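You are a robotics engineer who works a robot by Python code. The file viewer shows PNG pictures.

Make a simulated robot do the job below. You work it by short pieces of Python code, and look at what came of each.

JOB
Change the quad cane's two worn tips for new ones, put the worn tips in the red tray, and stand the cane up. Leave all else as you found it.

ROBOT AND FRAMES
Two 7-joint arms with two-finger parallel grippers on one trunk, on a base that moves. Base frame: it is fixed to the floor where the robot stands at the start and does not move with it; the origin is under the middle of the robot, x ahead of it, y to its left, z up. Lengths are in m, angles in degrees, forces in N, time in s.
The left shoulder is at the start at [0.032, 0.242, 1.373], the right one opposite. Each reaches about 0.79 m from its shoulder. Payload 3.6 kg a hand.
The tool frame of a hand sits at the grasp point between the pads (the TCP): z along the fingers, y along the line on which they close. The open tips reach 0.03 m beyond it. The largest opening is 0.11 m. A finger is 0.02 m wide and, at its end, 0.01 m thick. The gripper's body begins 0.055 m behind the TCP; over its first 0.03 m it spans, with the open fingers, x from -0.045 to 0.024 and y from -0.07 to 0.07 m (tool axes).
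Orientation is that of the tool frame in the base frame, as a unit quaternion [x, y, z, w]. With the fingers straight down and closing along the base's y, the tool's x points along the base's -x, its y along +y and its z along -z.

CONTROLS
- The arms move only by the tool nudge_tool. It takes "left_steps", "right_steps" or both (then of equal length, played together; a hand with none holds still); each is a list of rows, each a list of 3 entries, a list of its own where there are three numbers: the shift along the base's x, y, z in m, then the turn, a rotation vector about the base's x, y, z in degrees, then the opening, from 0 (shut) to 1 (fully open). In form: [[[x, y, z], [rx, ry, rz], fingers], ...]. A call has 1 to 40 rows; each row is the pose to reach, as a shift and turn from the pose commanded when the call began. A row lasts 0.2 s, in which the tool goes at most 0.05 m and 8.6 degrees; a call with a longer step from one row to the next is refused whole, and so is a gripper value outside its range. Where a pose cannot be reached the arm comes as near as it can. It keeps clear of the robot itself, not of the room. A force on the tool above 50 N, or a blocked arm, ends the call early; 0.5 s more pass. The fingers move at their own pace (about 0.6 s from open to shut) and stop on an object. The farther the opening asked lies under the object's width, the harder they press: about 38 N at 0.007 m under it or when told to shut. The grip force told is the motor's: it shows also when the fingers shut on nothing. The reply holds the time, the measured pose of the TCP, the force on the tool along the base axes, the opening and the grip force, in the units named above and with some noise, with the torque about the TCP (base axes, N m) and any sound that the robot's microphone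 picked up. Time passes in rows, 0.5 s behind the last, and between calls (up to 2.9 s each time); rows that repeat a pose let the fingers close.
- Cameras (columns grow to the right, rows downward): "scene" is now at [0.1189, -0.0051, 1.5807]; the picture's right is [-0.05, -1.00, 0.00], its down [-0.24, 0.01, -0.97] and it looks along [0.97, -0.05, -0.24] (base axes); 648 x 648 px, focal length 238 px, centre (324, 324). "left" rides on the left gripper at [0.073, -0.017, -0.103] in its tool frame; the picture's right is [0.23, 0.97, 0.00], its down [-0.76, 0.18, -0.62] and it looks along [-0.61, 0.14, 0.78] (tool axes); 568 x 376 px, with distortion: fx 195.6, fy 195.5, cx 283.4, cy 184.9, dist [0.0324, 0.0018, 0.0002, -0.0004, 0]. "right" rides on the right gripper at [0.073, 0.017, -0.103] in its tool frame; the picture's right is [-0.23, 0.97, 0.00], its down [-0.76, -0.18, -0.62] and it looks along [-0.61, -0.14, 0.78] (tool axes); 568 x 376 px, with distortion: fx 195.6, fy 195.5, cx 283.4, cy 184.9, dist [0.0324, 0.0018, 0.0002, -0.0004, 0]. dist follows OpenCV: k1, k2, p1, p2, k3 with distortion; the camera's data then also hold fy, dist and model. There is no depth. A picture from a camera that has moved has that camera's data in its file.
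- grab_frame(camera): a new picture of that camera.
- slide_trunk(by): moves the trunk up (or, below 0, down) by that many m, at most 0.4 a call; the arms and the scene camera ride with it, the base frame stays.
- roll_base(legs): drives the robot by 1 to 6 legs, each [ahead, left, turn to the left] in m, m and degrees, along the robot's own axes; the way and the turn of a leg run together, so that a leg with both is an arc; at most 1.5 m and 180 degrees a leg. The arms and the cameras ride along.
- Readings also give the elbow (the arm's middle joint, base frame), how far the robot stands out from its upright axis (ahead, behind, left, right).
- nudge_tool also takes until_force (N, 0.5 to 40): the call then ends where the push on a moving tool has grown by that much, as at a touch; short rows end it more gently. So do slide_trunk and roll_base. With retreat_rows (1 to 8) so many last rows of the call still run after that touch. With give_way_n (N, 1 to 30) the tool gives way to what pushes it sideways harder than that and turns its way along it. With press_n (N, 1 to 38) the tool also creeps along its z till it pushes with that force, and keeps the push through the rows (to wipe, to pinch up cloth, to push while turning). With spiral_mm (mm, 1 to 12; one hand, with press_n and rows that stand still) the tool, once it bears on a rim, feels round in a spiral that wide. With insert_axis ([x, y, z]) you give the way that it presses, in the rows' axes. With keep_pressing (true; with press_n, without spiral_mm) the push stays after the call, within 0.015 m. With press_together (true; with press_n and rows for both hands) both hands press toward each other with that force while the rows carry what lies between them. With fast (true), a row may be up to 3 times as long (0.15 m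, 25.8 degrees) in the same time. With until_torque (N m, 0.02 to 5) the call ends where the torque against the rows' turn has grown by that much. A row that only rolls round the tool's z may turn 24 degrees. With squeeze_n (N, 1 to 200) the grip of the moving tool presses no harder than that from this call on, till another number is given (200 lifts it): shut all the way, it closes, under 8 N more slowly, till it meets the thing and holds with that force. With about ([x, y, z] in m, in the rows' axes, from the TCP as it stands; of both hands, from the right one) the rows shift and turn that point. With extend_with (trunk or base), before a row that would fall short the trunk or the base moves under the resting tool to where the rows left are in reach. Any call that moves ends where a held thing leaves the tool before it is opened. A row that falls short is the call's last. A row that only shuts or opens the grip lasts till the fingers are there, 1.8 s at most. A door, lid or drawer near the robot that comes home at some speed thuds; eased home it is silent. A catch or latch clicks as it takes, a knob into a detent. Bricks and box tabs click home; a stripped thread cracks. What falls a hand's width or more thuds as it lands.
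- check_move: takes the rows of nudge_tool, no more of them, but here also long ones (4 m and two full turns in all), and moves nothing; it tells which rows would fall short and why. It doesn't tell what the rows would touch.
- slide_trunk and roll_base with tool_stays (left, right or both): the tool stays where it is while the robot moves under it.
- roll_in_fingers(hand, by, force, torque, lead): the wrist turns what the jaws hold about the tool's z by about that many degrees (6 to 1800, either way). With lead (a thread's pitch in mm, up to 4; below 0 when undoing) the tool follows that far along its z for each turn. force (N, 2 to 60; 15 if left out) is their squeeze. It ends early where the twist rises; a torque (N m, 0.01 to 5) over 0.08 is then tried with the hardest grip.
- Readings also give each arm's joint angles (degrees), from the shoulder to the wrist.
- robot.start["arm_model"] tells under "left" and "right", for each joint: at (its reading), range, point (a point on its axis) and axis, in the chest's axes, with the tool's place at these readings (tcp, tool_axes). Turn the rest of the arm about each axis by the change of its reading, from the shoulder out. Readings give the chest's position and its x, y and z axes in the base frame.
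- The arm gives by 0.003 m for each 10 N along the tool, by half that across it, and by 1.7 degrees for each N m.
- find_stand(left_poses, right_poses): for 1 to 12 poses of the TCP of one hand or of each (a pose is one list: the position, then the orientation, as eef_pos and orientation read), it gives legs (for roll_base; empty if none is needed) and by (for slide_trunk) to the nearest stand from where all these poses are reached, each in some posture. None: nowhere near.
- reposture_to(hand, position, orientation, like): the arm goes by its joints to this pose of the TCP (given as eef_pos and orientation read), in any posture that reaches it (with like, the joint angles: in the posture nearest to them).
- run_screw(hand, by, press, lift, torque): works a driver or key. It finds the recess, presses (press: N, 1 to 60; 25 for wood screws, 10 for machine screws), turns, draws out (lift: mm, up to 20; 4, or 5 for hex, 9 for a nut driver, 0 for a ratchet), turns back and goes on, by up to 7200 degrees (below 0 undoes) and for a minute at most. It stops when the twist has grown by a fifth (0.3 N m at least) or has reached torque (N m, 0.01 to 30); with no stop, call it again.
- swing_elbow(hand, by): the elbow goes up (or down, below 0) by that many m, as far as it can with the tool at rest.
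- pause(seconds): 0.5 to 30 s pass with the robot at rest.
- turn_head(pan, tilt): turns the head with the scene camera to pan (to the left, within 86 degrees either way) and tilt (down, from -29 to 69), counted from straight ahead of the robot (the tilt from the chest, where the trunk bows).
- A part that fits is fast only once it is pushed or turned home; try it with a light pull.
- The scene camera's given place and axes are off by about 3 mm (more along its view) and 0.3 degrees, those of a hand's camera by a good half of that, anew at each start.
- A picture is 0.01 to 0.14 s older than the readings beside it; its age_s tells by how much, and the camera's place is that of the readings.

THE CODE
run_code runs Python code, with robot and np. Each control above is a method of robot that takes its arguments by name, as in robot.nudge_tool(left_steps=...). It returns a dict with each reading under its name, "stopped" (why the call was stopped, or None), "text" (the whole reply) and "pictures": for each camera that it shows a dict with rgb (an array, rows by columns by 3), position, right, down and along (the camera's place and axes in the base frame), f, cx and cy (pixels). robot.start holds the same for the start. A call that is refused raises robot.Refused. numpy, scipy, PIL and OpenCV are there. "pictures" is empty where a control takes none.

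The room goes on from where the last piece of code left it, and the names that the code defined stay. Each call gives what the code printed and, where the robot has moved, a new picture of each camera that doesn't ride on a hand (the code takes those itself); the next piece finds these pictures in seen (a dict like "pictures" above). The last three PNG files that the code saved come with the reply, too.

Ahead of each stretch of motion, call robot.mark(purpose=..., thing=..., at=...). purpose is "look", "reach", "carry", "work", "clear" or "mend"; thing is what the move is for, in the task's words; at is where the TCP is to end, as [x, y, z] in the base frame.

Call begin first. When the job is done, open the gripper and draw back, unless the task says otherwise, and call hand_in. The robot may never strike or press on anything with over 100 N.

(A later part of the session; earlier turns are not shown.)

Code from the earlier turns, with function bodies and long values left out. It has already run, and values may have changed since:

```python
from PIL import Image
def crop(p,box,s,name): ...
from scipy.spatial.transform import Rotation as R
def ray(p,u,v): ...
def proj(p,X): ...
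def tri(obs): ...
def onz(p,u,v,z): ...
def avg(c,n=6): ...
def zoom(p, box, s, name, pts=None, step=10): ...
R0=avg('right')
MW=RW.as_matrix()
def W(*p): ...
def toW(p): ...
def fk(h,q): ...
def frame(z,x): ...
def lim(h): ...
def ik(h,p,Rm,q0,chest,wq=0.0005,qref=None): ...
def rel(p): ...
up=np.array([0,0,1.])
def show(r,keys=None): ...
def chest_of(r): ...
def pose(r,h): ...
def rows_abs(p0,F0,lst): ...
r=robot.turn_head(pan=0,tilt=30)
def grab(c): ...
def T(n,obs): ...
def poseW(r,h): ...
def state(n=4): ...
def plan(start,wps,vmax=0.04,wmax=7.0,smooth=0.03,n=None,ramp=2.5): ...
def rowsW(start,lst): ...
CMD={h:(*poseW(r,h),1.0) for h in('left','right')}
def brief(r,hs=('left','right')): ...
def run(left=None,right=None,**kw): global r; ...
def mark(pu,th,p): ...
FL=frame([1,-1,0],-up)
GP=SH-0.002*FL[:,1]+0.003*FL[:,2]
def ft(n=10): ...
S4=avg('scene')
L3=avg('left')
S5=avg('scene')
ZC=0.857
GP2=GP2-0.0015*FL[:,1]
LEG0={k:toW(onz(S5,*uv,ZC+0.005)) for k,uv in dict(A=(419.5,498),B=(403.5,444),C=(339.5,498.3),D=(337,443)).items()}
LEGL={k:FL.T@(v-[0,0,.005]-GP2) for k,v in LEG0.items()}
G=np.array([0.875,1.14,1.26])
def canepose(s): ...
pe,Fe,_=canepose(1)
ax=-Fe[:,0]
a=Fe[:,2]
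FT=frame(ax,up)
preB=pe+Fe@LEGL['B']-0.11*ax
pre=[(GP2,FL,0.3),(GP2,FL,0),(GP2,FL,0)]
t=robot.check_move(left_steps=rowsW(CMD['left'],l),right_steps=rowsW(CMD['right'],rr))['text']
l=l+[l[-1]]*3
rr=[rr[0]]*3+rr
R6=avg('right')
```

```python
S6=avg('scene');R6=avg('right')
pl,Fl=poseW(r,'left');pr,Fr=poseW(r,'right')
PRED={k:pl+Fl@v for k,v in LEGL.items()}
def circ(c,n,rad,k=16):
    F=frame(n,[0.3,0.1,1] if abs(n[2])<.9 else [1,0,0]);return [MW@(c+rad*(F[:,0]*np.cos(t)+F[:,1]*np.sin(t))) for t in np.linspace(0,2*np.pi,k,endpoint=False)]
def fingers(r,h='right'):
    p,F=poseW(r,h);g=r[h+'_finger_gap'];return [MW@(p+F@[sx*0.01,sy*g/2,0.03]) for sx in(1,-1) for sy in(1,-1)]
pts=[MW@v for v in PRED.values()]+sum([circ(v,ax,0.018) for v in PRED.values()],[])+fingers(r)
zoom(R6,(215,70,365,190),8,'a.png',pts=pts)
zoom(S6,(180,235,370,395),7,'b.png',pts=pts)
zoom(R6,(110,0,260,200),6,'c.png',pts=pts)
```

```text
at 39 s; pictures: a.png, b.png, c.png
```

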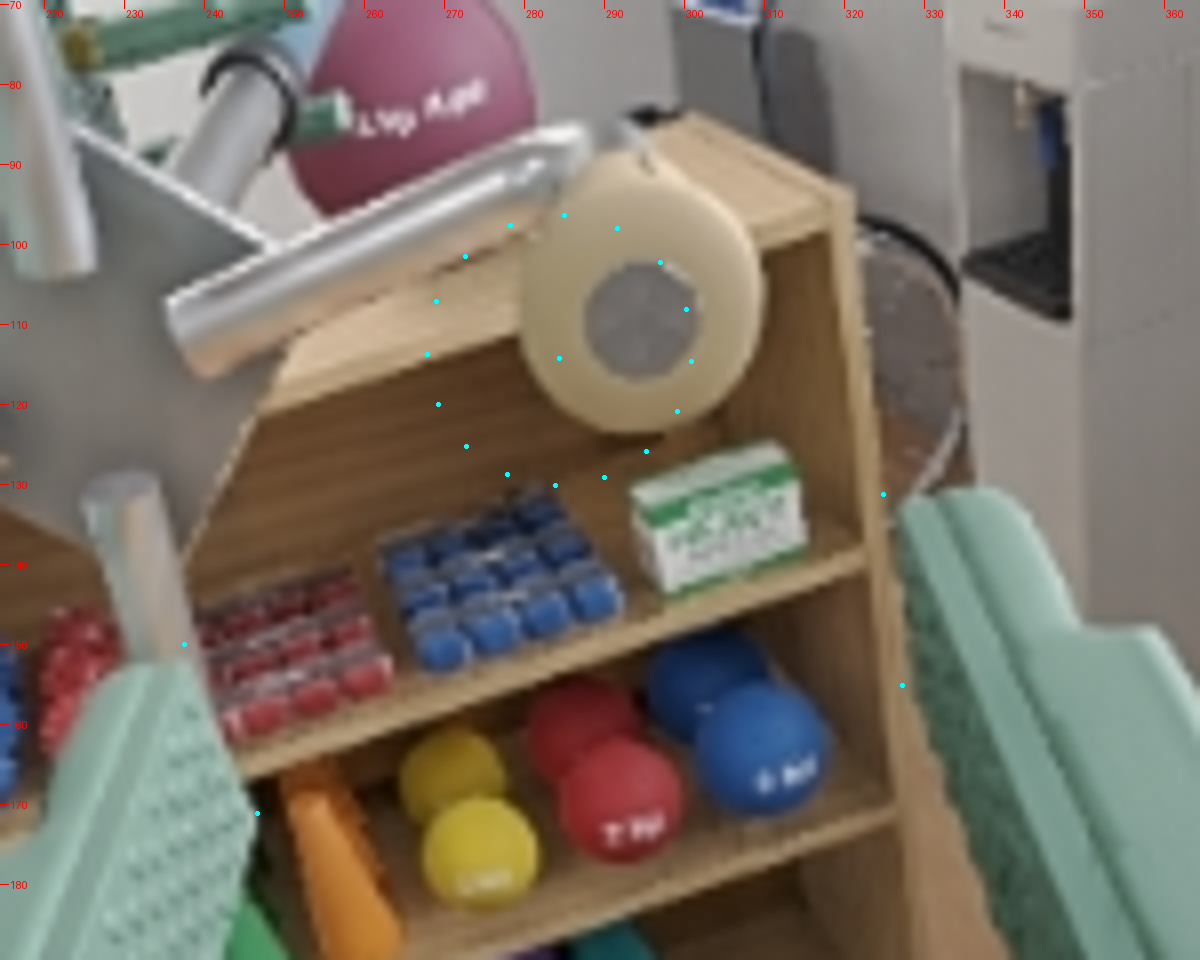

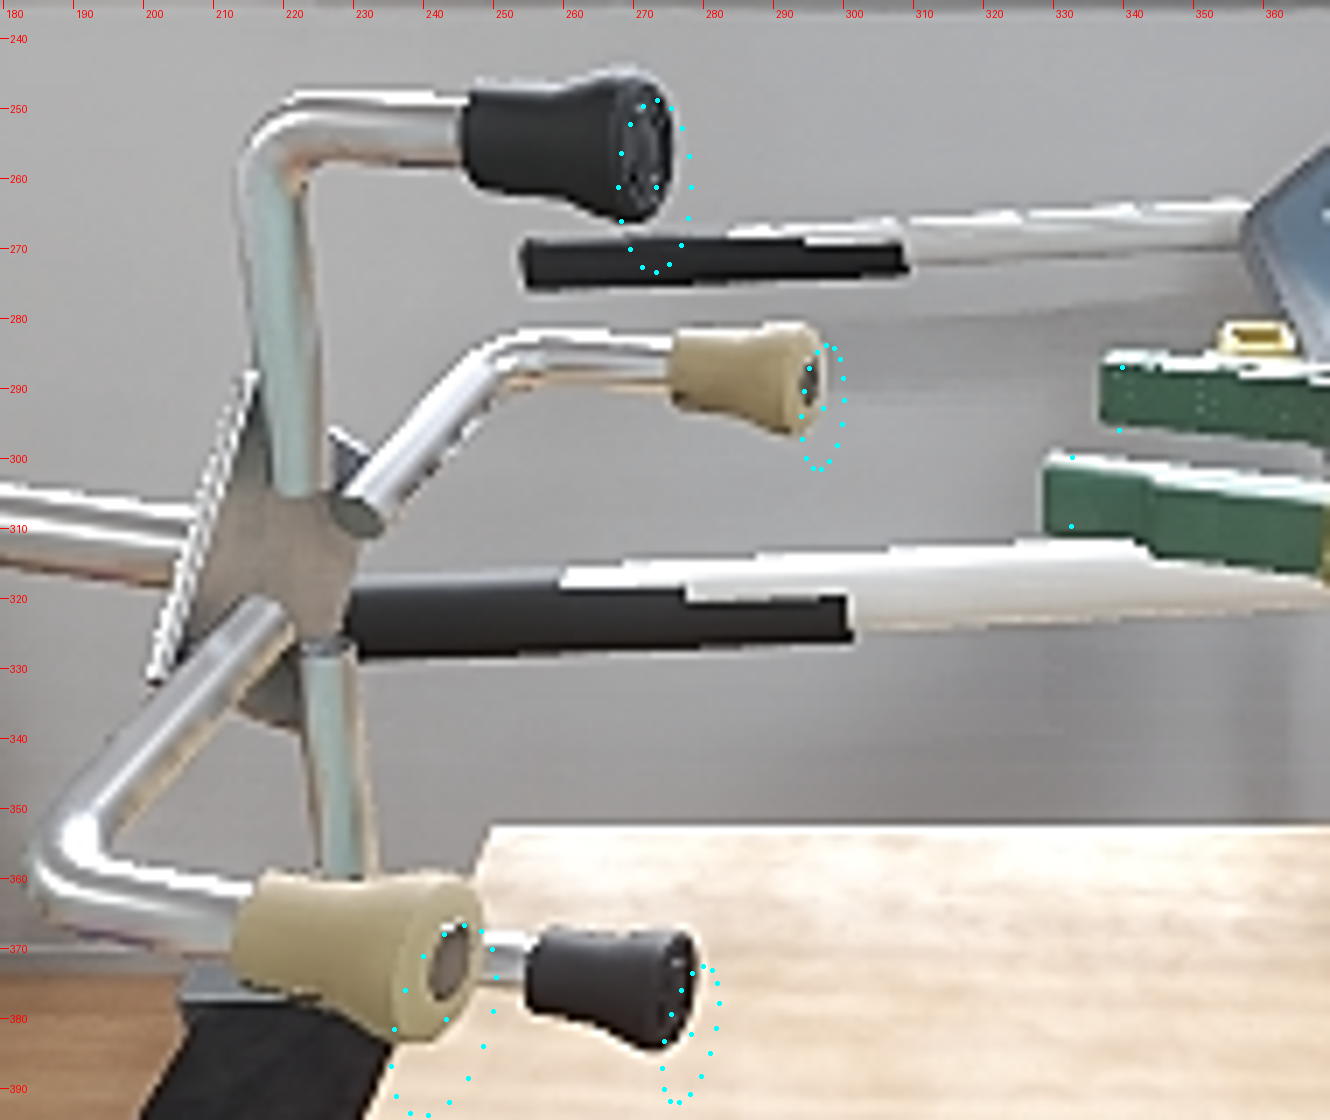

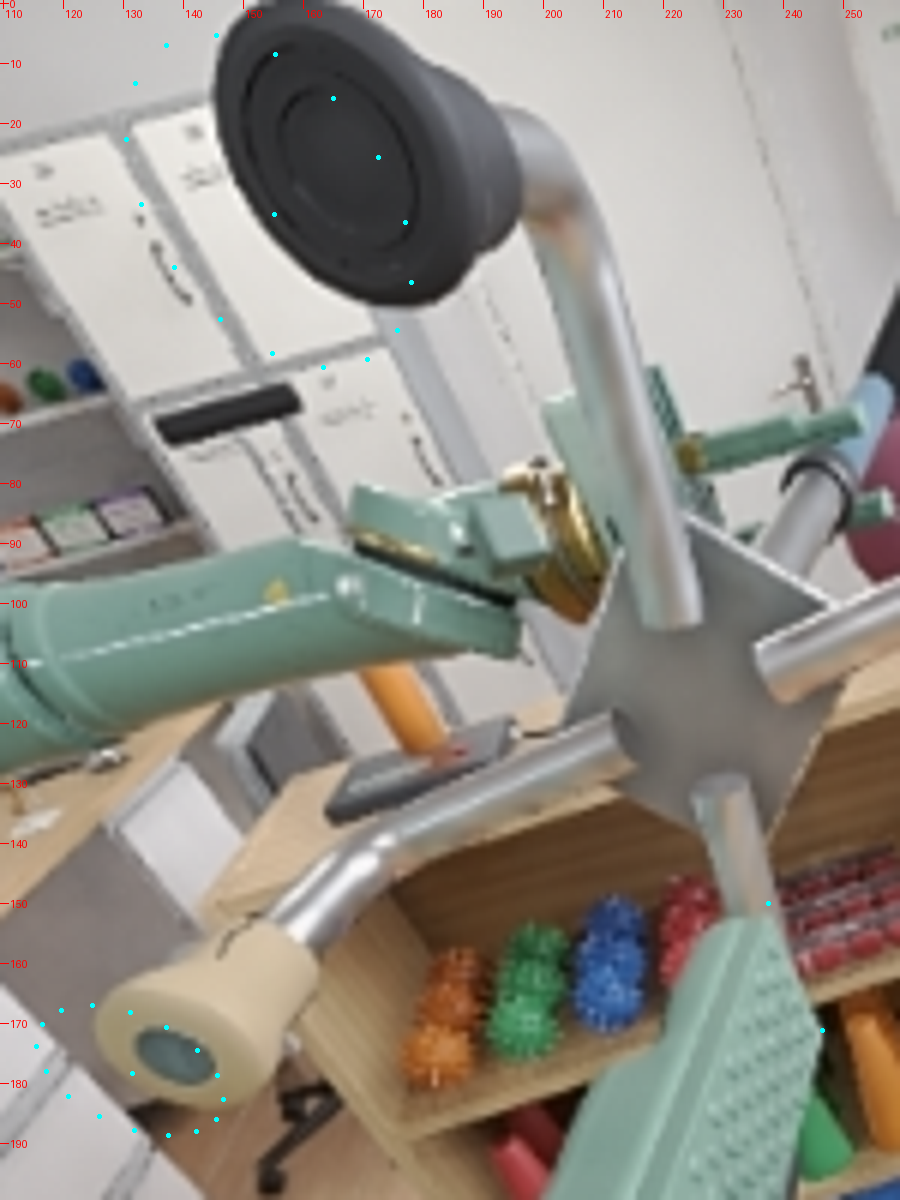

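```python
def cor(p,du,dv):
    q=dict(p);q['cx']=p['cx']+du;q['cy']=p['cy']+dv;return q
Rc=cor(R6,1.2,1.0);Sc=cor(S6,-3,-0.8)
ob=dict(B=((294.6,109.6),(295.2,289.3)),C=((138.7,175.6),(243.3,372)),A=((167,26.5),(271,256)))
M={}
for k,(x,y) in ob.items():
    M[k]=toW(T(k,[(Rc,*x),(Sc,*y)]));print('   diff (up,a,ax)',FT.T@(M[k]-PRED[k]))
print(np.linalg.norm(M['B']-M['C']),np.linalg.norm(M['A']-M['C']),np.linalg.norm(M['A']-M['B']))
n=np.cross(M['B']-M['C'],M['A']-M['C']);print(FT.T@n/np.linalg.norm(n))
print(FT, Fl, pl)
```

```text
B [0.8926 0.7292 1.2783] [array([-0.1,  0.7]), array([-0.1, -0.3])]
   diff (up,a,ax) [0.0024 0.0104 0.0016]
C [0.6818 0.7843 1.2415] [array([ 0. , -0.1]), array([0.1, 0.1])]
   diff (up,a,ax) [0.0034 0.0107 0.0011]
A [0.8041 0.7543 1.3687] [array([0. , 0.1]), array([ 0. , -0.1])]
   diff (up,a,ax) [0.004  0.0109 0.0035]
0.22099064223884468 0.17903389146967247 0.12896744270082908
[ 0.0185  0.0029 -0.9998]
[[-0.      0.9659  0.2588]
 [-0.     -0.2588  0.9659]
 [ 1.      0.      0.    ]] [[-0.255  -0.0005  0.9669]
 [-0.9669  0.0019 -0.255 ]
 [-0.0018 -1.     -0.001 ]] [0.8757 1.1406 1.2616]
at 39 s; pictures: none, as the robot has not moved
```

```python
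ax1=ax*0.395-0.008*a-0.003*up;ax1/=np.linalg.norm(ax1);FT1=frame(ax1,up)
tB=M['B']-0.008*ax1
mark('reach','worn tip',tB)
run(right=plan(CMD['right'],[(tB-0.05*ax1,FT1,0.52),(tB,FT1,0.48)],vmax=0.03,smooth=0.015))
S7=avg('scene');R7=avg('right')
pts=[MW@M['B']]+circ(M['B']+0.003*ax1,ax1,0.0165)+fingers(r)
zoom(cor(R7,1.2,1),(215,90,365,215),8,'a.png',pts=pts)
zoom(cor(S7,-3,-.8),(230,255,340,325),10,'b.png',pts=pts)
```

```text
t 40.6 stopped: None
left p [0.8759 1.1412 1.2623] z [ 0.969 -0.248 -0.003] F [ 0.3  0.3 -7.8] T [0.04 0.02 0.02] gap 0.0244 37.2 q [65.5, 84.0, -62.1, 98.3, 21.0, 0.7, 155.7] elb [0.4  1.23 1.27]
right p [0.8918 0.7231 1.2795] z [ 0.242  0.97  -0.013] F [ 0.6 -0.3 -0.1] T [0.02 0.02 0.01] gap 0.0538 0.2 q [74.8, 18.2, -55.6, 74.5, -68.7, 42.7, -64.9] elb [0.63 0.36 1.2 ]
  > right joints allow a turn about the tool's z of: [320.0, -110.0]
at 41 s; pictures: scene, a.png, b.png
```

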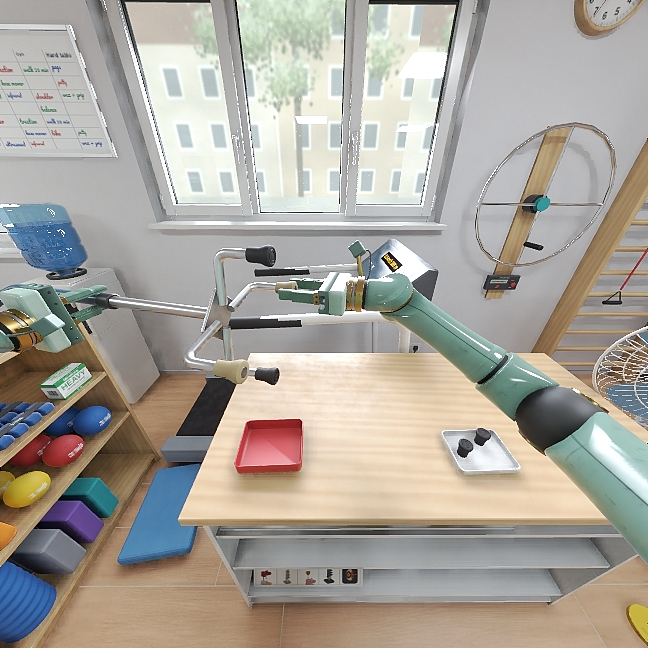

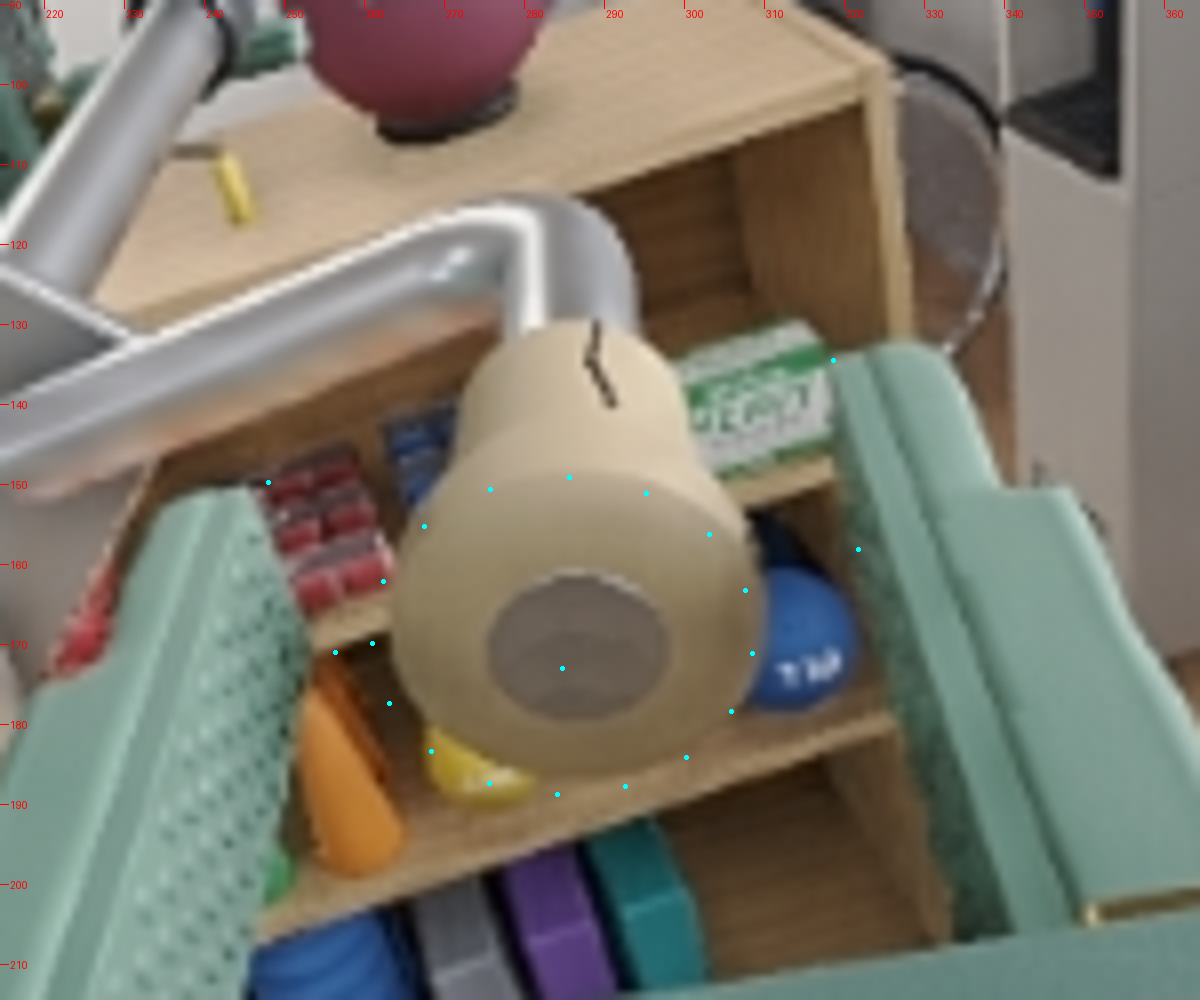

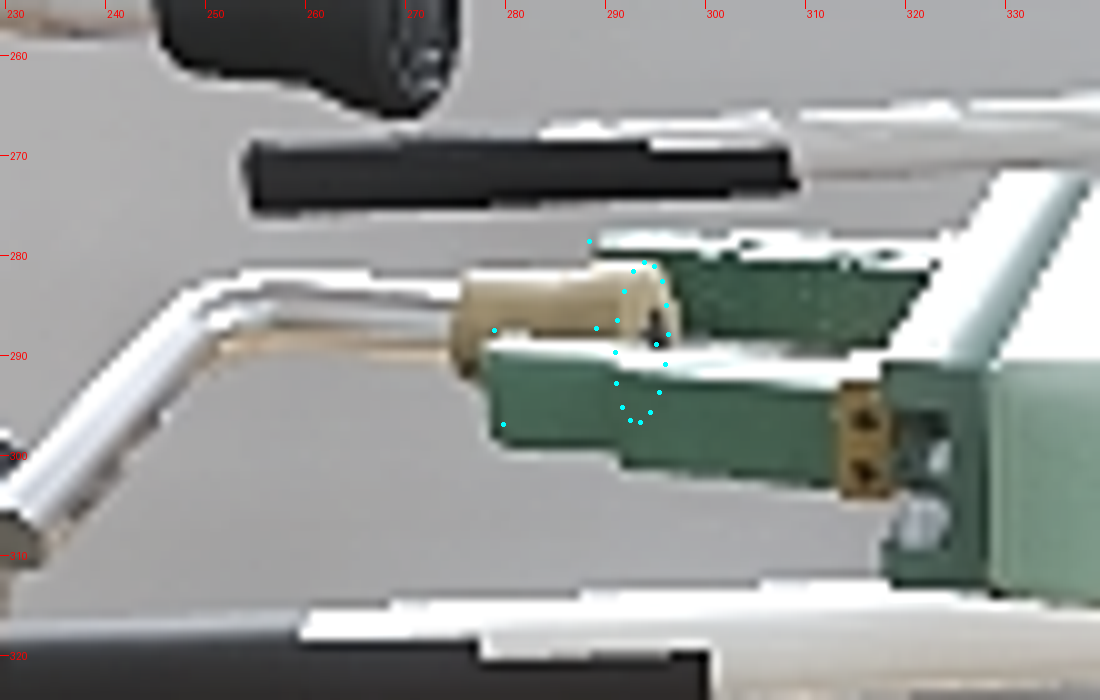

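```python
tB=tB+0.001*FT1[:,1]
mark('reach','worn tip',tB)
run(right=[(tB,FT1,0.38),(tB,FT1,0),(tB,FT1,0),(tB,FT1,0)])
R8=avg('right');S8=avg('scene');r8=r
def rz(F,d): return F@R.from_euler('z',d,degrees=True).as_matrix()
if 0.025<r['right_finger_gap']<0.038:
    mark('work','worn tip',tB-0.055*ax1)
    ds=[0.002,0.004,0.007,0.010,0.014,0.018,0.022,0.026,0.03,0.035,0.04,0.045,0.05,0.055]
    run(right=[(tB-d*ax1,rz(FT1,40*(i+1)/len(ds)),0) for i,d in enumerate(ds)],until_force=28)
S9=avg('scene');R9=avg('right')
zoom(R9,(150,40,420,240),4,'a.png',step=20)
zoom(S9,(180,235,370,395),6,'b.png')
```

```text
t 41.9 stopped: None
left p [0.8758 1.1407 1.2607] z [ 0.966 -0.257 -0.002] F [ 0.7 -0.2 -8.8] T [ 0.05 -0.01 -0.01] gap 0.0244 38.1 q [65.9, 84.1, -62.6, 98.2, 20.7, 1.3, 155.6] elb [0.4  1.23 1.27]
right p [0.8914 0.723  1.2799] z [ 0.238  0.971 -0.015] F [ 0.1  1.1 -0.5] T [-0.03  0.02  0.  ] gap 0.0319 37.6 q [74.9, 18.2, -55.6, 74.2, -68.6, 43.0, -65.3] elb [0.63 0.36 1.2 ]
  > left_mean force: [-0.59, -0.81, -8.52]
  > right_mean force: [0.56, 0.35, 0.16]
  > right joints allow a turn about the tool's z of: [320.0, -110.0]
t 45.2 stopped: None
left p [0.876  1.1408 1.2612] z [ 0.966 -0.257  0.   ] F [-0.2  0.5 -9.3] T [-0.07  0.05 -0.01] gap 0.0244 38.0 q [65.7, 84.1, -62.4, 98.1, 20.8, 1.3, 155.6] elb [0.4  1.23 1.27]
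right p [0.8789 0.6691 1.2805] z [ 0.24   0.971 -0.012] F [ 0.8 -0.6 -0.1] T [-0.03 -0.01  0.  ] gap 0.0319 38.4 q [74.7, 28.3, -57.7, 81.5, -60.7, 42.7, -27.7] elb [0.62 0.31 1.2 ]
  > right joints allow a turn about the tool's z of: [280.0, -150.0]
  > heard: pop
at 45 s; pictures: scene, a.png, b.png
```

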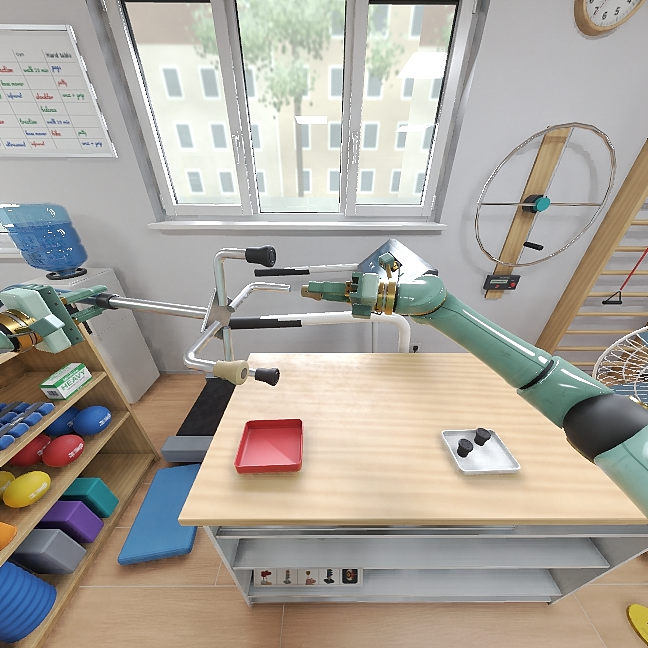

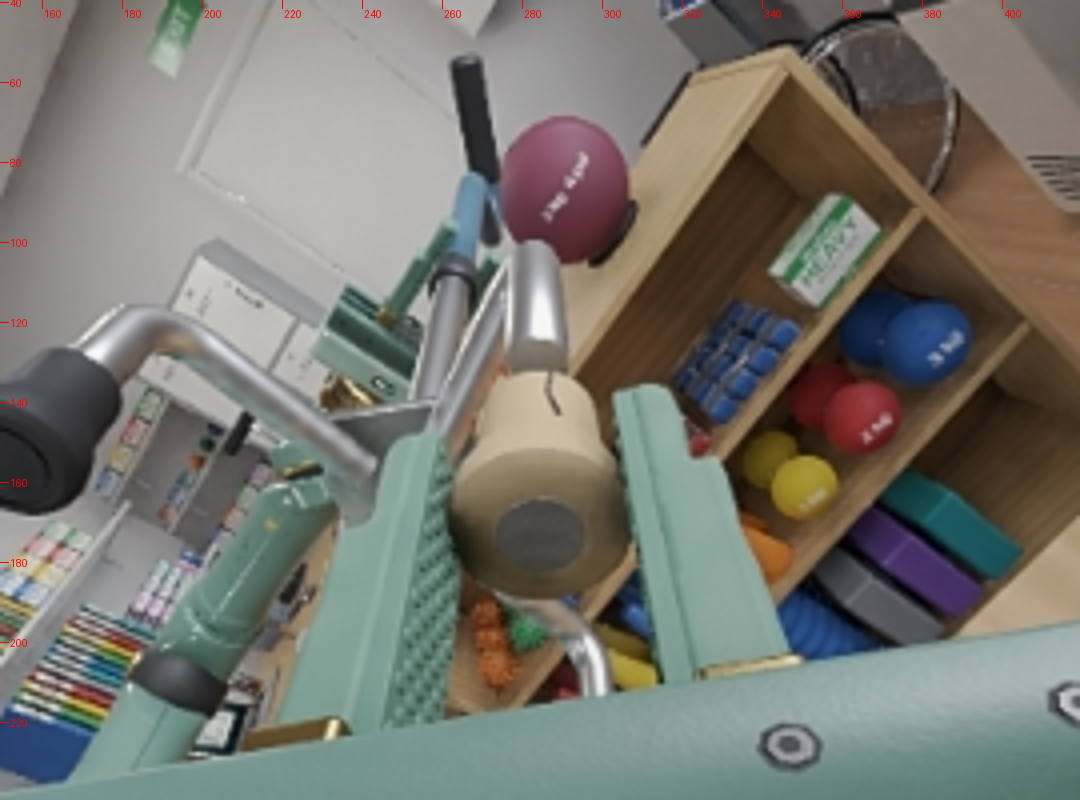

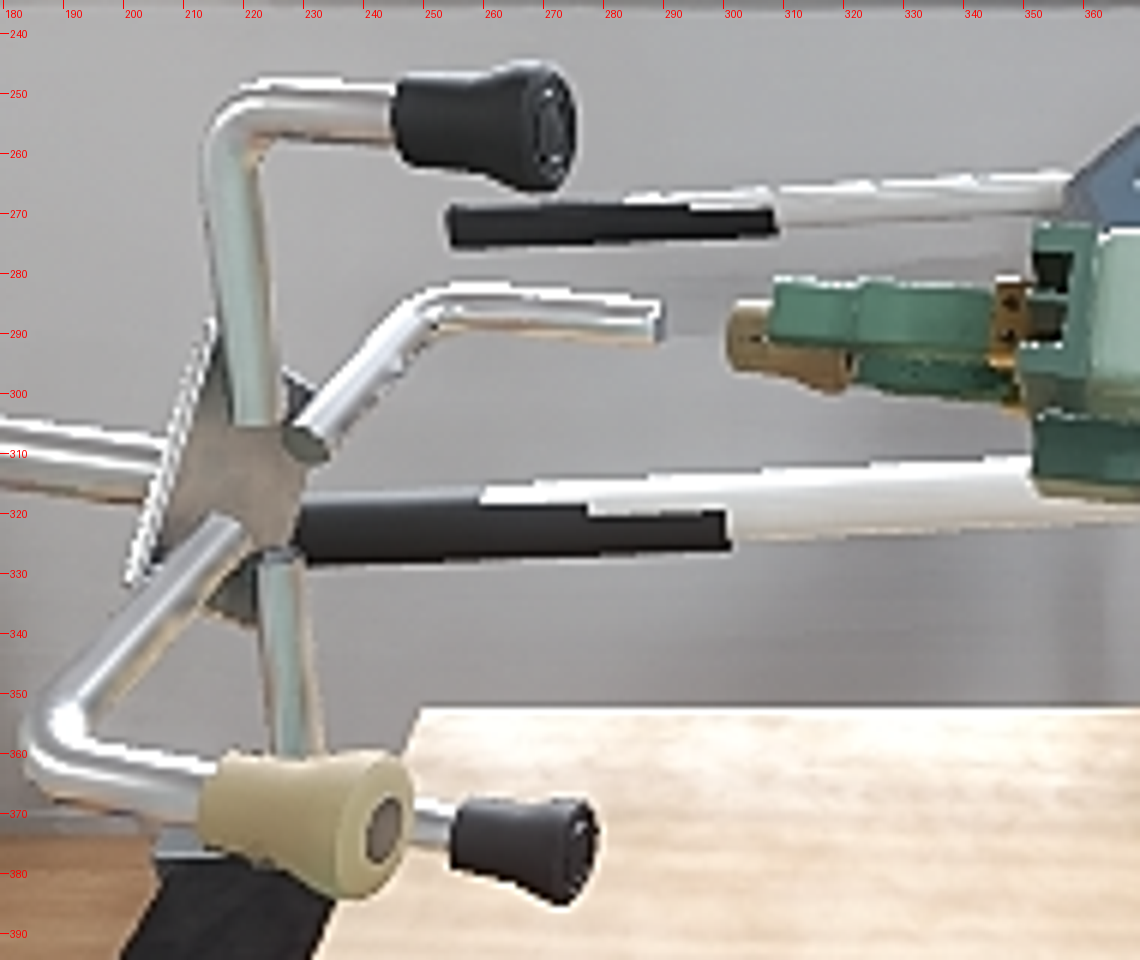

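```python
r9=r
FRED=frame(ax-up,up)
red1=np.array([0.83,0.815,0.909])
l=plan(CMD['right'],[((0.86,0.63,1.16),rz(frame(ax-0.45*up,up),18),0),((0.82,0.69,0.99),FRED,0),((0.825,0.785,0.935),FRED,0),(red1,FRED,0)],vmax=0.04,smooth=0.025)
t=robot.check_move(right_steps=rowsW(CMD['right'],l))['text'];print(t)
if t.startswith('every row'):
    mark('carry','worn tip to the red tray',red1)
    run(right=l)
R10=avg('right',2);zoom(R10,(100,0,468,260),3,'a.png',step=20)
```

```text
every row is in reach
t 49.6 stopped: None
left p [0.876  1.1409 1.261 ] z [ 0.966 -0.257  0.   ] F [ 1.  -0.1 -8.6] T [-0.06  0.02  0.02] gap 0.0244 37.4 q [65.2, 84.0, -61.9, 98.1, 20.9, 1.3, 155.5] elb [0.4  1.23 1.27]
right p [0.8292 0.8154 0.9103] z [ 0.183  0.681 -0.709] F [0.6 0.2 0.5] T [-0.02 -0.02  0.03] gap 0.0319 38.0 q [67.2, -1.9, -90.9, 50.7, -95.7, 37.9, -46.0] elb [0.62 0.48 1.14]
  > right joints allow a turn about the tool's z of: [220.0, -120.0]
at 50 s; pictures: scene, a.png
```

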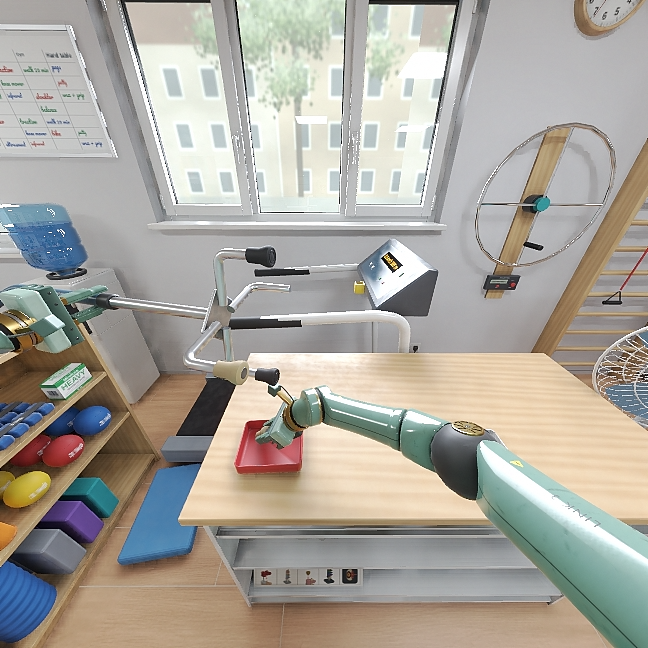

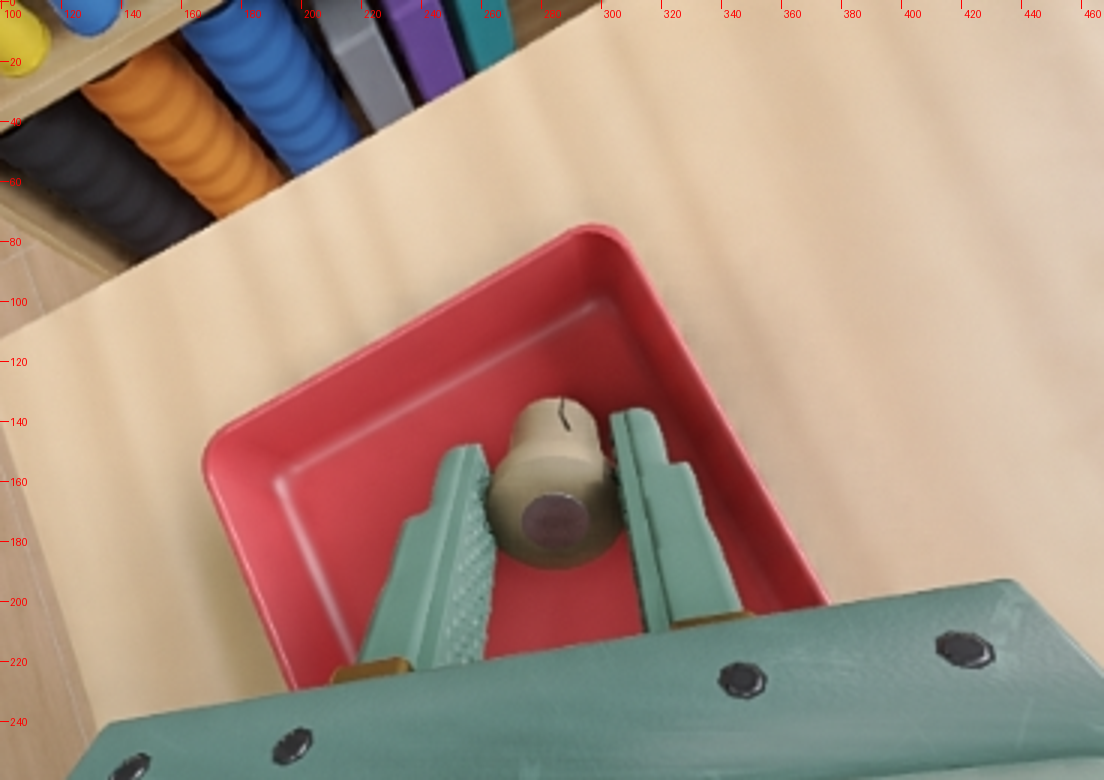

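```python
T('floor corner',[(cor(R10,1.2,1),299,100),(cor(S4,-2,-.5),249,429)]);T('floor corner2',[(cor(R10,1.2,1),192,160),(cor(S4,-2,-.5),239,468)])
red1b=red1-[0,0,0.003]
mark('clear','worn tip',red1b)
run(right=[(red1b,FRED,0),(red1b,FRED,0.42),(red1b,FRED,0.42)])
FD=frame(-up,ax)
n1=np.array([0.796,0.3155,0.901])
l=plan(CMD['right'],[((0.815,0.765,0.965),FRED,0.45),((0.80,0.62,1.0),frame(0.8*ax-up,up),0.48),(n1+[0,0.02,0.09],FD,0.48),(n1+[0,0,0.055],FD,0.48)],vmax=0.042,smooth=0.025)
t=robot.check_move(right_steps=rowsW(CMD['right'],l+[(n1+[0,0,0.008],FD,.48)]))['text'];print(t)
if t.startswith('every row'):
    mark('reach','new tip',n1+[0,0,0.01])
    run(right=l)
R11=avg('right');S11=avg('scene')
pts=[MW@n1]+circ(n1-[0,0,.003],up,0.0165)+fingers(r)
zoom(cor(R11,1.2,1),(200,80,380,220),7,'a.png',pts=pts)
zoom(cor(S11,-2,-.5),(430,380,540,480),9,'b.png',pts=pts)
```

```text
floor corner [0.8662 0.8817 0.8677] [array([0. , 0.4]), array([-0.1, -0.1])]
floor corner2 [0.7551 0.8754 0.8734] [array([-0.4, -0.8]), array([0.3, 0.1])]
t 50.4 stopped: None
left p [0.876  1.1409 1.2611] z [ 0.966 -0.257  0.   ] F [ 0.7 -1.  -8.4] T [-0.05  0.05 -0.01] gap 0.0244 37.9 q [65.2, 84.0, -61.9, 98.1, 20.9, 1.3, 155.5] elb [0.4  1.23 1.27]
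right p [0.8293 0.8153 0.9078] z [ 0.184  0.68  -0.709] F [-0.5  0.2  0.3] T [-0.01  0.   -0.02] gap 0.0465 0.0 q [66.8, -2.2, -90.8, 50.0, -95.4, 37.9, -46.7] elb [0.62 0.48 1.14]
  > left_mean force: [-0.22, -0.1, -8.63]
  > right_mean force: [0.13, -0.33, -0.28]
  > right joints allow a turn about the tool's z of: [220.0, -120.0]
every row is in reach
t 54.2 stopped: None
left p [0.8759 1.1396 1.2602] z [ 0.966 -0.257  0.   ] F [-0.3  0.2 -8.4] T [-0.07  0.05  0.03] gap 0.0244 37.8 q [63.8, 83.9, -60.6, 98.0, 21.0, 1.3, 155.2] elb [0.4  1.23 1.27]
right p [0.7961 0.3142 0.9574] z [-0.001 -0.002 -1.   ] F [ 0.  -0.6  0. ] T [-0.01  0.    0.02] gap 0.0523 0.1 q [94.1, 51.2, -115.6, 82.2, -107.8, 76.0, -66.7] elb [0.55 0.21 1.27]
  > right joints allow a turn about the tool's z of: [260.0, -100.0]
at 54 s; pictures: scene, a.png, b.png
```

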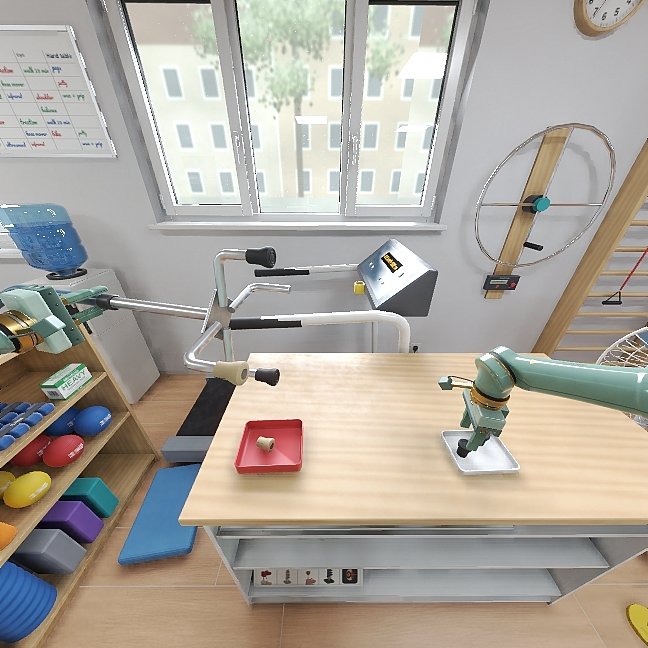

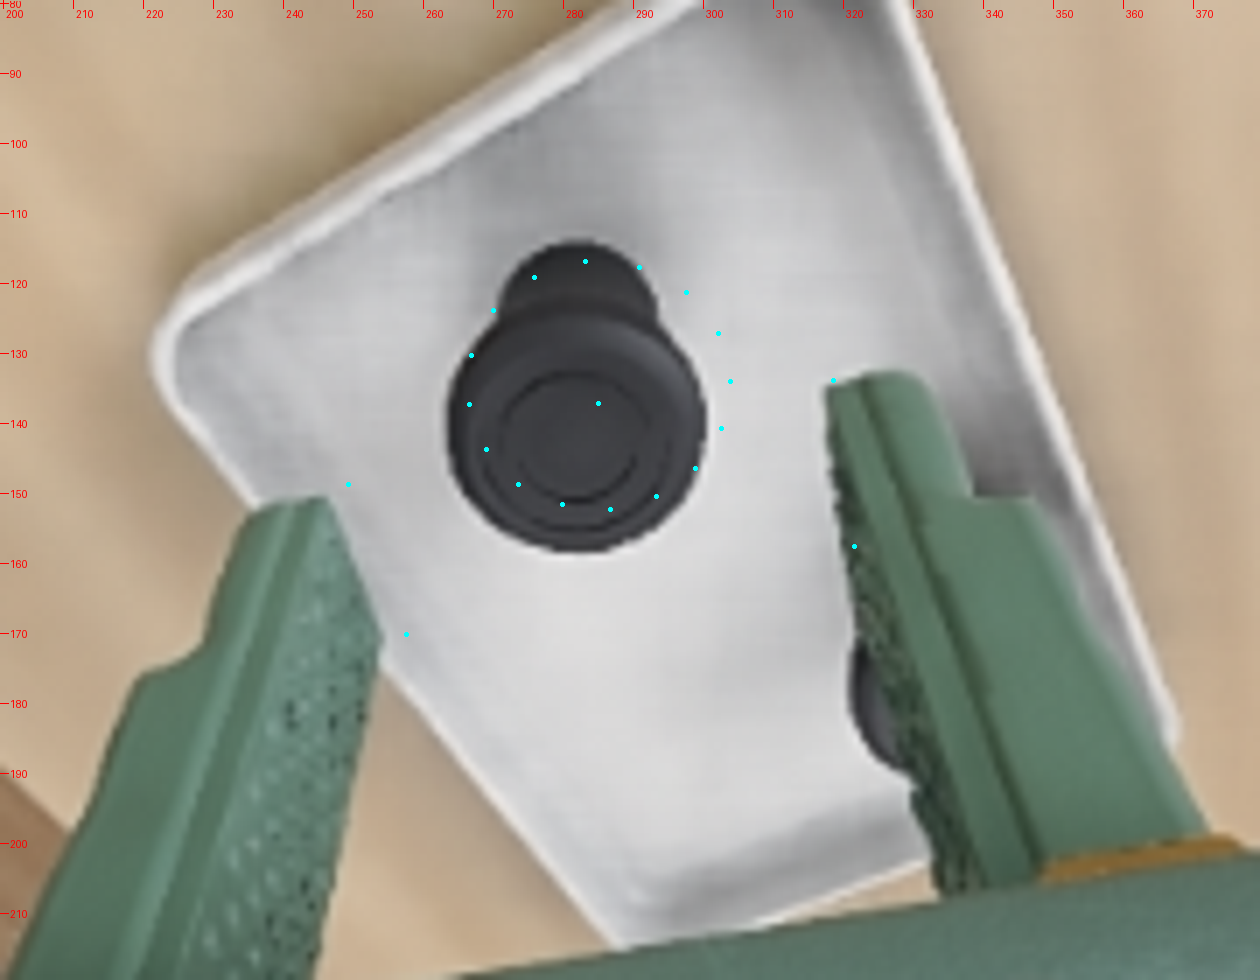

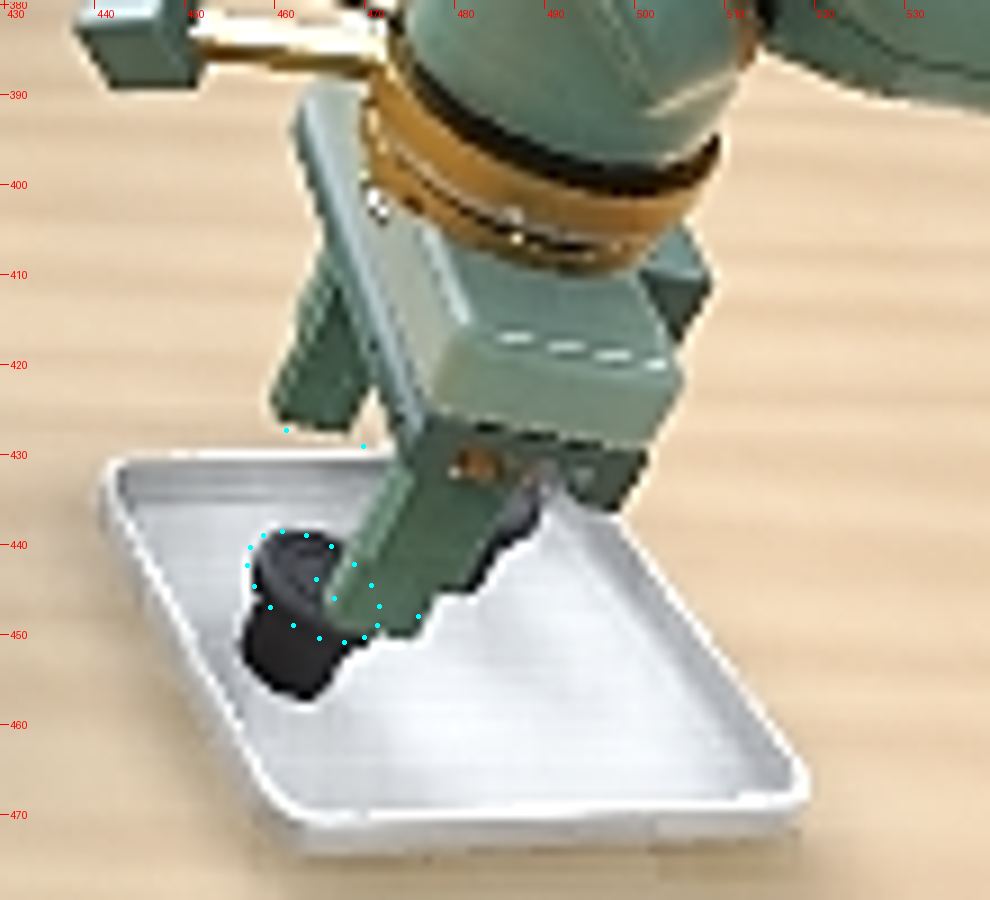

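```python
def totool(p,r,h='right'):
    P,F=pose(r,h);return dict(position=F.T@(p['position']-P),right=F.T@p['right'],down=F.T@p['down'],along=F.T@p['along'])
ts=[totool(R0,robot.start),totool(R8,r8),totool(R9,r9),totool(R11,r)]
for t in ts:print(t)
CT={k:np.mean([t[k] for t in ts],0) for k in ts[0]}
for k in('f','fy','cx','cy','dist'):CT[k]=R0[k]
def onplane(p,u,v,n,d):
    o,e=ray(p,u,v);return o+e*(d-o@n)/(e@n)
ez=np.array([0,0,1.]);ex=np.array([1.,0,0]);ey=np.array([0,1.,0])
for du,dv in((0,0),(1.2,1)):
    C=cor(CT,du,dv)
    print('fingertips',[onplane(C,*uv,ez,0.03) for uv in((246.3,150.5),(317.3,134.6),(254.5,171.5))],'worn',onplane(C,284.5,173.2,ex,0))
```

```text
{'position': array([ 0.0725,  0.018 , -0.1036]), 'right': array([-0.2254,  0.9743, -0.0015]), 'down': array([-0.7603, -0.1769, -0.6251]), 'along': array([-0.6092, -0.1399,  0.7806])}
{'position': array([ 0.0717,  0.0162, -0.1028]), 'right': array([-0.2267,  0.9739,  0.001 ]), 'down': array([-0.7629, -0.177 , -0.6218]), 'along': array([-0.6054, -0.1417,  0.7833])}
{'position': array([ 0.072 ,  0.0163, -0.1043]), 'right': array([-0.228 ,  0.9736, -0.0008]), 'down': array([-0.7613, -0.1787, -0.6233]), 'along': array([-0.607 , -0.1415,  0.782 ])}
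{'position': array([ 0.0722,  0.0156, -0.1034]), 'right': array([-0.2256,  0.9743,  0.0002]), 'down': array([-0.7629, -0.1765, -0.6219]), 'along': array([-0.6058, -0.1403,  0.7831])}
fingertips [array([ 0.0077, -0.0275,  0.03  ]), array([0.0083, 0.0269, 0.03  ]), array([-0.0123, -0.0276,  0.03  ])] worn [0.     0.0005 0.0015]
fingertips [array([ 0.0087, -0.0281,  0.03  ]), array([0.0092, 0.0261, 0.03  ]), array([-0.0111, -0.0282,  0.03  ])] worn [ 0.     -0.0003  0.0029]
at 54 s; pictures: none, as the robot has not moved
```

```python
DU,DV=0.3,2.0
CTc=cor(CT,DU,DV)
X=T('n1',[(cor(R11,DU,DV),280.9,142.0),(cor(S11,-2.7,-1),464.7,443.5)]);n1m=toW(X)
pr,Fr=poseW(r,'right');print(Fr.T@(n1m-pr),[onplane(CTc,280.9,142,ez,z) for z in(0.048,0.052,0.056)],CMD['right'][0]-pr)
g1=n1m+[0,0,0.008]+(CMD['right'][0]-pr)*0.7
print(g1)
mark('reach','new tip',g1)
run(right=plan(CMD['right'],[(g1+[0,0,0.028],FD,0.46),(g1,FD,0.43)],vmax=0.025,smooth=0.01,ramp=2))
R12=avg('right')
def circT(c,rad,k=16): return [np.array(c)+rad*np.array([np.cos(t),np.sin(t),0]) for t in np.linspace(0,2*np.pi,k,endpoint=False)]
def toolpic(p): q=dict(CTc);q['rgb']=p['rgb'];return q
zoom(toolpic(R12),(215,100,365,215),8,'a.png',pts=[[0,0,0.008]]+circT([0,0,0.012],0.0163)+circT([0,0,0.048],0.0115))
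```

```text
n1 [0.7929 0.3159 0.9051] [array([-0.1, -0.6]), array([ 0.2, -0. ])]
[ 0.0009 -0.0035  0.0523] [array([ 0.0019, -0.0022,  0.048 ]), array([ 0.    , -0.0026,  0.052 ]), array([-0.0019, -0.0031,  0.056 ])] [-0.0001  0.0013 -0.0014]
[0.7928 0.3168 0.9121]
t 55.4 stopped: None
left p [0.876  1.1395 1.2601] z [ 0.966 -0.257  0.   ] F [-0.5 -0.6 -8. ] T [-0.08  0.03  0.02] gap 0.0244 37.7 q [63.8, 83.9, -60.6, 98.0, 21.0, 1.3, 155.2] elb [0.4  1.23 1.27]
right p [0.7934 0.3159 0.9142] z [-0.004 -0.002 -1.   ] F [-0.3 -0.8  0.2] T [-0.01  0.02 -0.01] gap 0.0466 0.1 q [88.0, 49.0, -115.0, 78.2, -107.5, 70.9, -65.6] elb [0.56 0.22 1.25]
  > right joints allow a turn about the tool's z of: [240.0, -100.0]
at 55 s; pictures: scene, a.png
```

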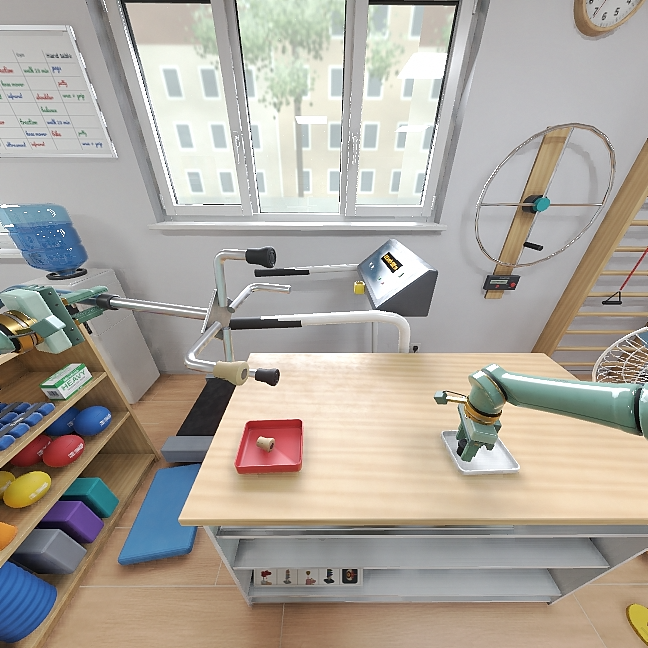

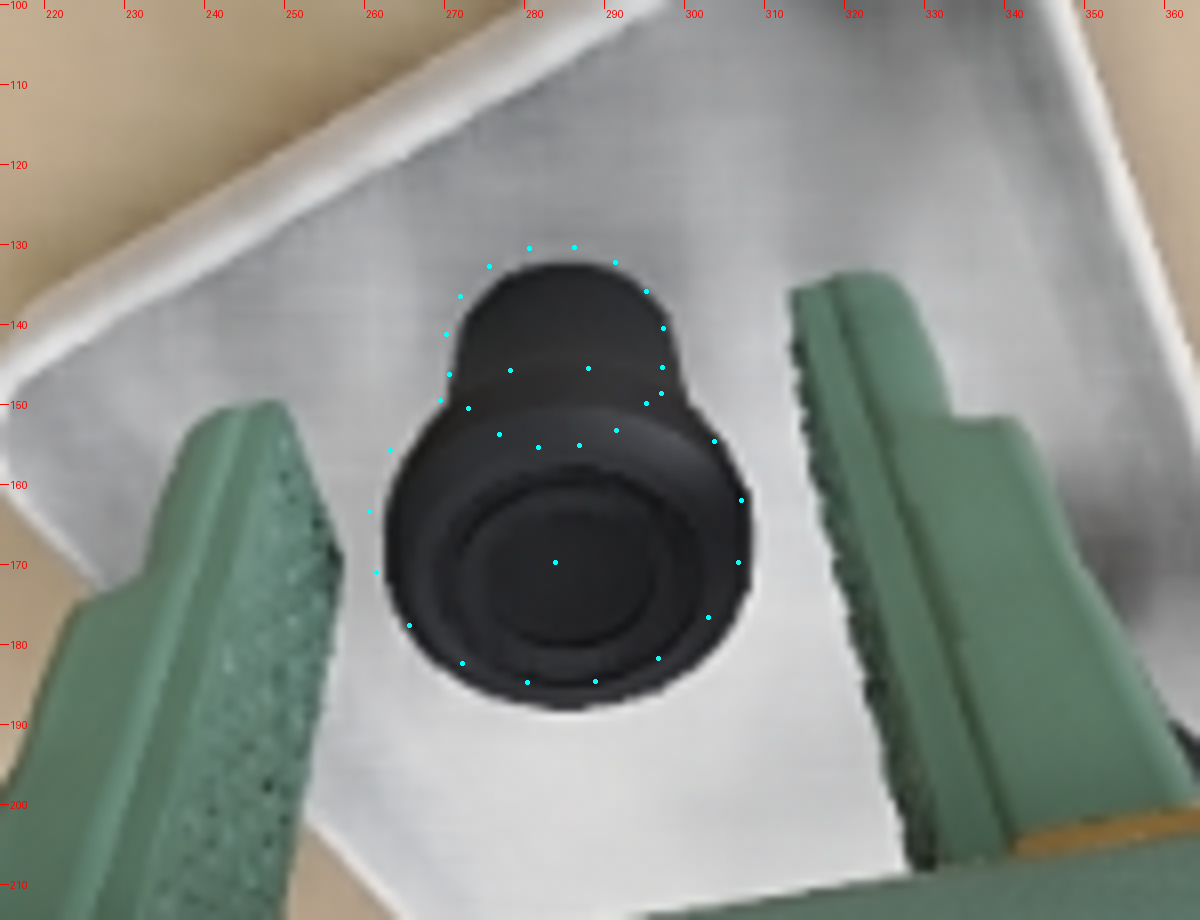

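```python
g1=g1+FD@[-0.001,0.0005,0]
run(right=[(g1,FD,0.35),(g1,FD,0),(g1,FD,0)])
R13=avg('right')
assert 0.028<r['right_finger_gap']<0.036
pi1=tB-0.05*ax1
l=plan(CMD['right'],[(g1+[0,0,0.06],FD,0),((0.83,0.46,1.14),frame(ax-0.9*up,up),0),(tB-0.10*ax1,FT1,0),(pi1,FT1,0)],vmax=0.042,smooth=0.025)
t=robot.check_move(right_steps=rowsW(CMD['right'],l))['text'];print(t)
if t.startswith('every row'):
    mark('carry','new tip to the bare leg',pi1)
    run(right=l)
R14=avg('right');S14=avg('scene')
def multi(ps,box,s,name,**kw):
    ims=[]
    for p in ps: zoom(p,box,s,'/tmp/_t.png',**kw);ims.append(np.array(Image.open('/tmp/_t.png')))
    Image.fromarray(np.hstack(ims) if box[2]-box[0]<box[3]-box[1] else np.vstack(ims)).save(name)
multi([R8,R13,R14],(255,90,315,195),8,'a.png')
multi([S9,S14],(240,270,340,305),13,'b.png')
```

```text
t 56.7 stopped: None
left p [0.876  1.1394 1.2601] z [ 0.966 -0.257  0.   ] F [ 0.1  0.9 -8.5] T [-0.08  0.01  0.02] gap 0.0244 38.1 q [63.8, 83.9, -60.6, 98.0, 21.0, 1.3, 155.2] elb [0.4  1.23 1.27]
right p [0.7931 0.314  0.9131] z [-0.001 -0.006 -1.   ] F [ 0.8 -0.9  1.5] T [-0.02 -0.06  0.01] gap 0.0319 38.2 q [88.0, 49.0, -115.0, 78.3, -107.7, 70.7, -65.4] elb [0.56 0.22 1.25]
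  > left_mean force: [-0.08, 0.03, -8.32]
  > right_mean force: [0.09, 0.13, 0.05]
  > right joints allow a turn about the tool's z of: [240.0, -100.0]
every row is in reach
t 60.8 stopped: None
left p [0.876  1.1395 1.2601] z [ 0.966 -0.257  0.   ] F [-0.6  1.  -8.3] T [-0.08  0.01  0.02] gap 0.0244 38.0 q [66.0, 84.1, -62.6, 98.1, 20.8, 1.3, 155.7] elb [0.4  1.23 1.27]
right p [0.879  0.6735 1.2785] z [ 0.239  0.971 -0.012] F [ 0.1 -0.6 -0.5] T [0.   0.   0.02] gap 0.0319 38.1 q [80.8, 30.1, -68.1, 80.8, -45.7, 37.7, -74.7] elb [0.62 0.3  1.22]
  > right joints allow a turn about the tool's z of: [320.0, -110.0]
at 61 s; pictures: scene, a.png, _t.png, b.png
```

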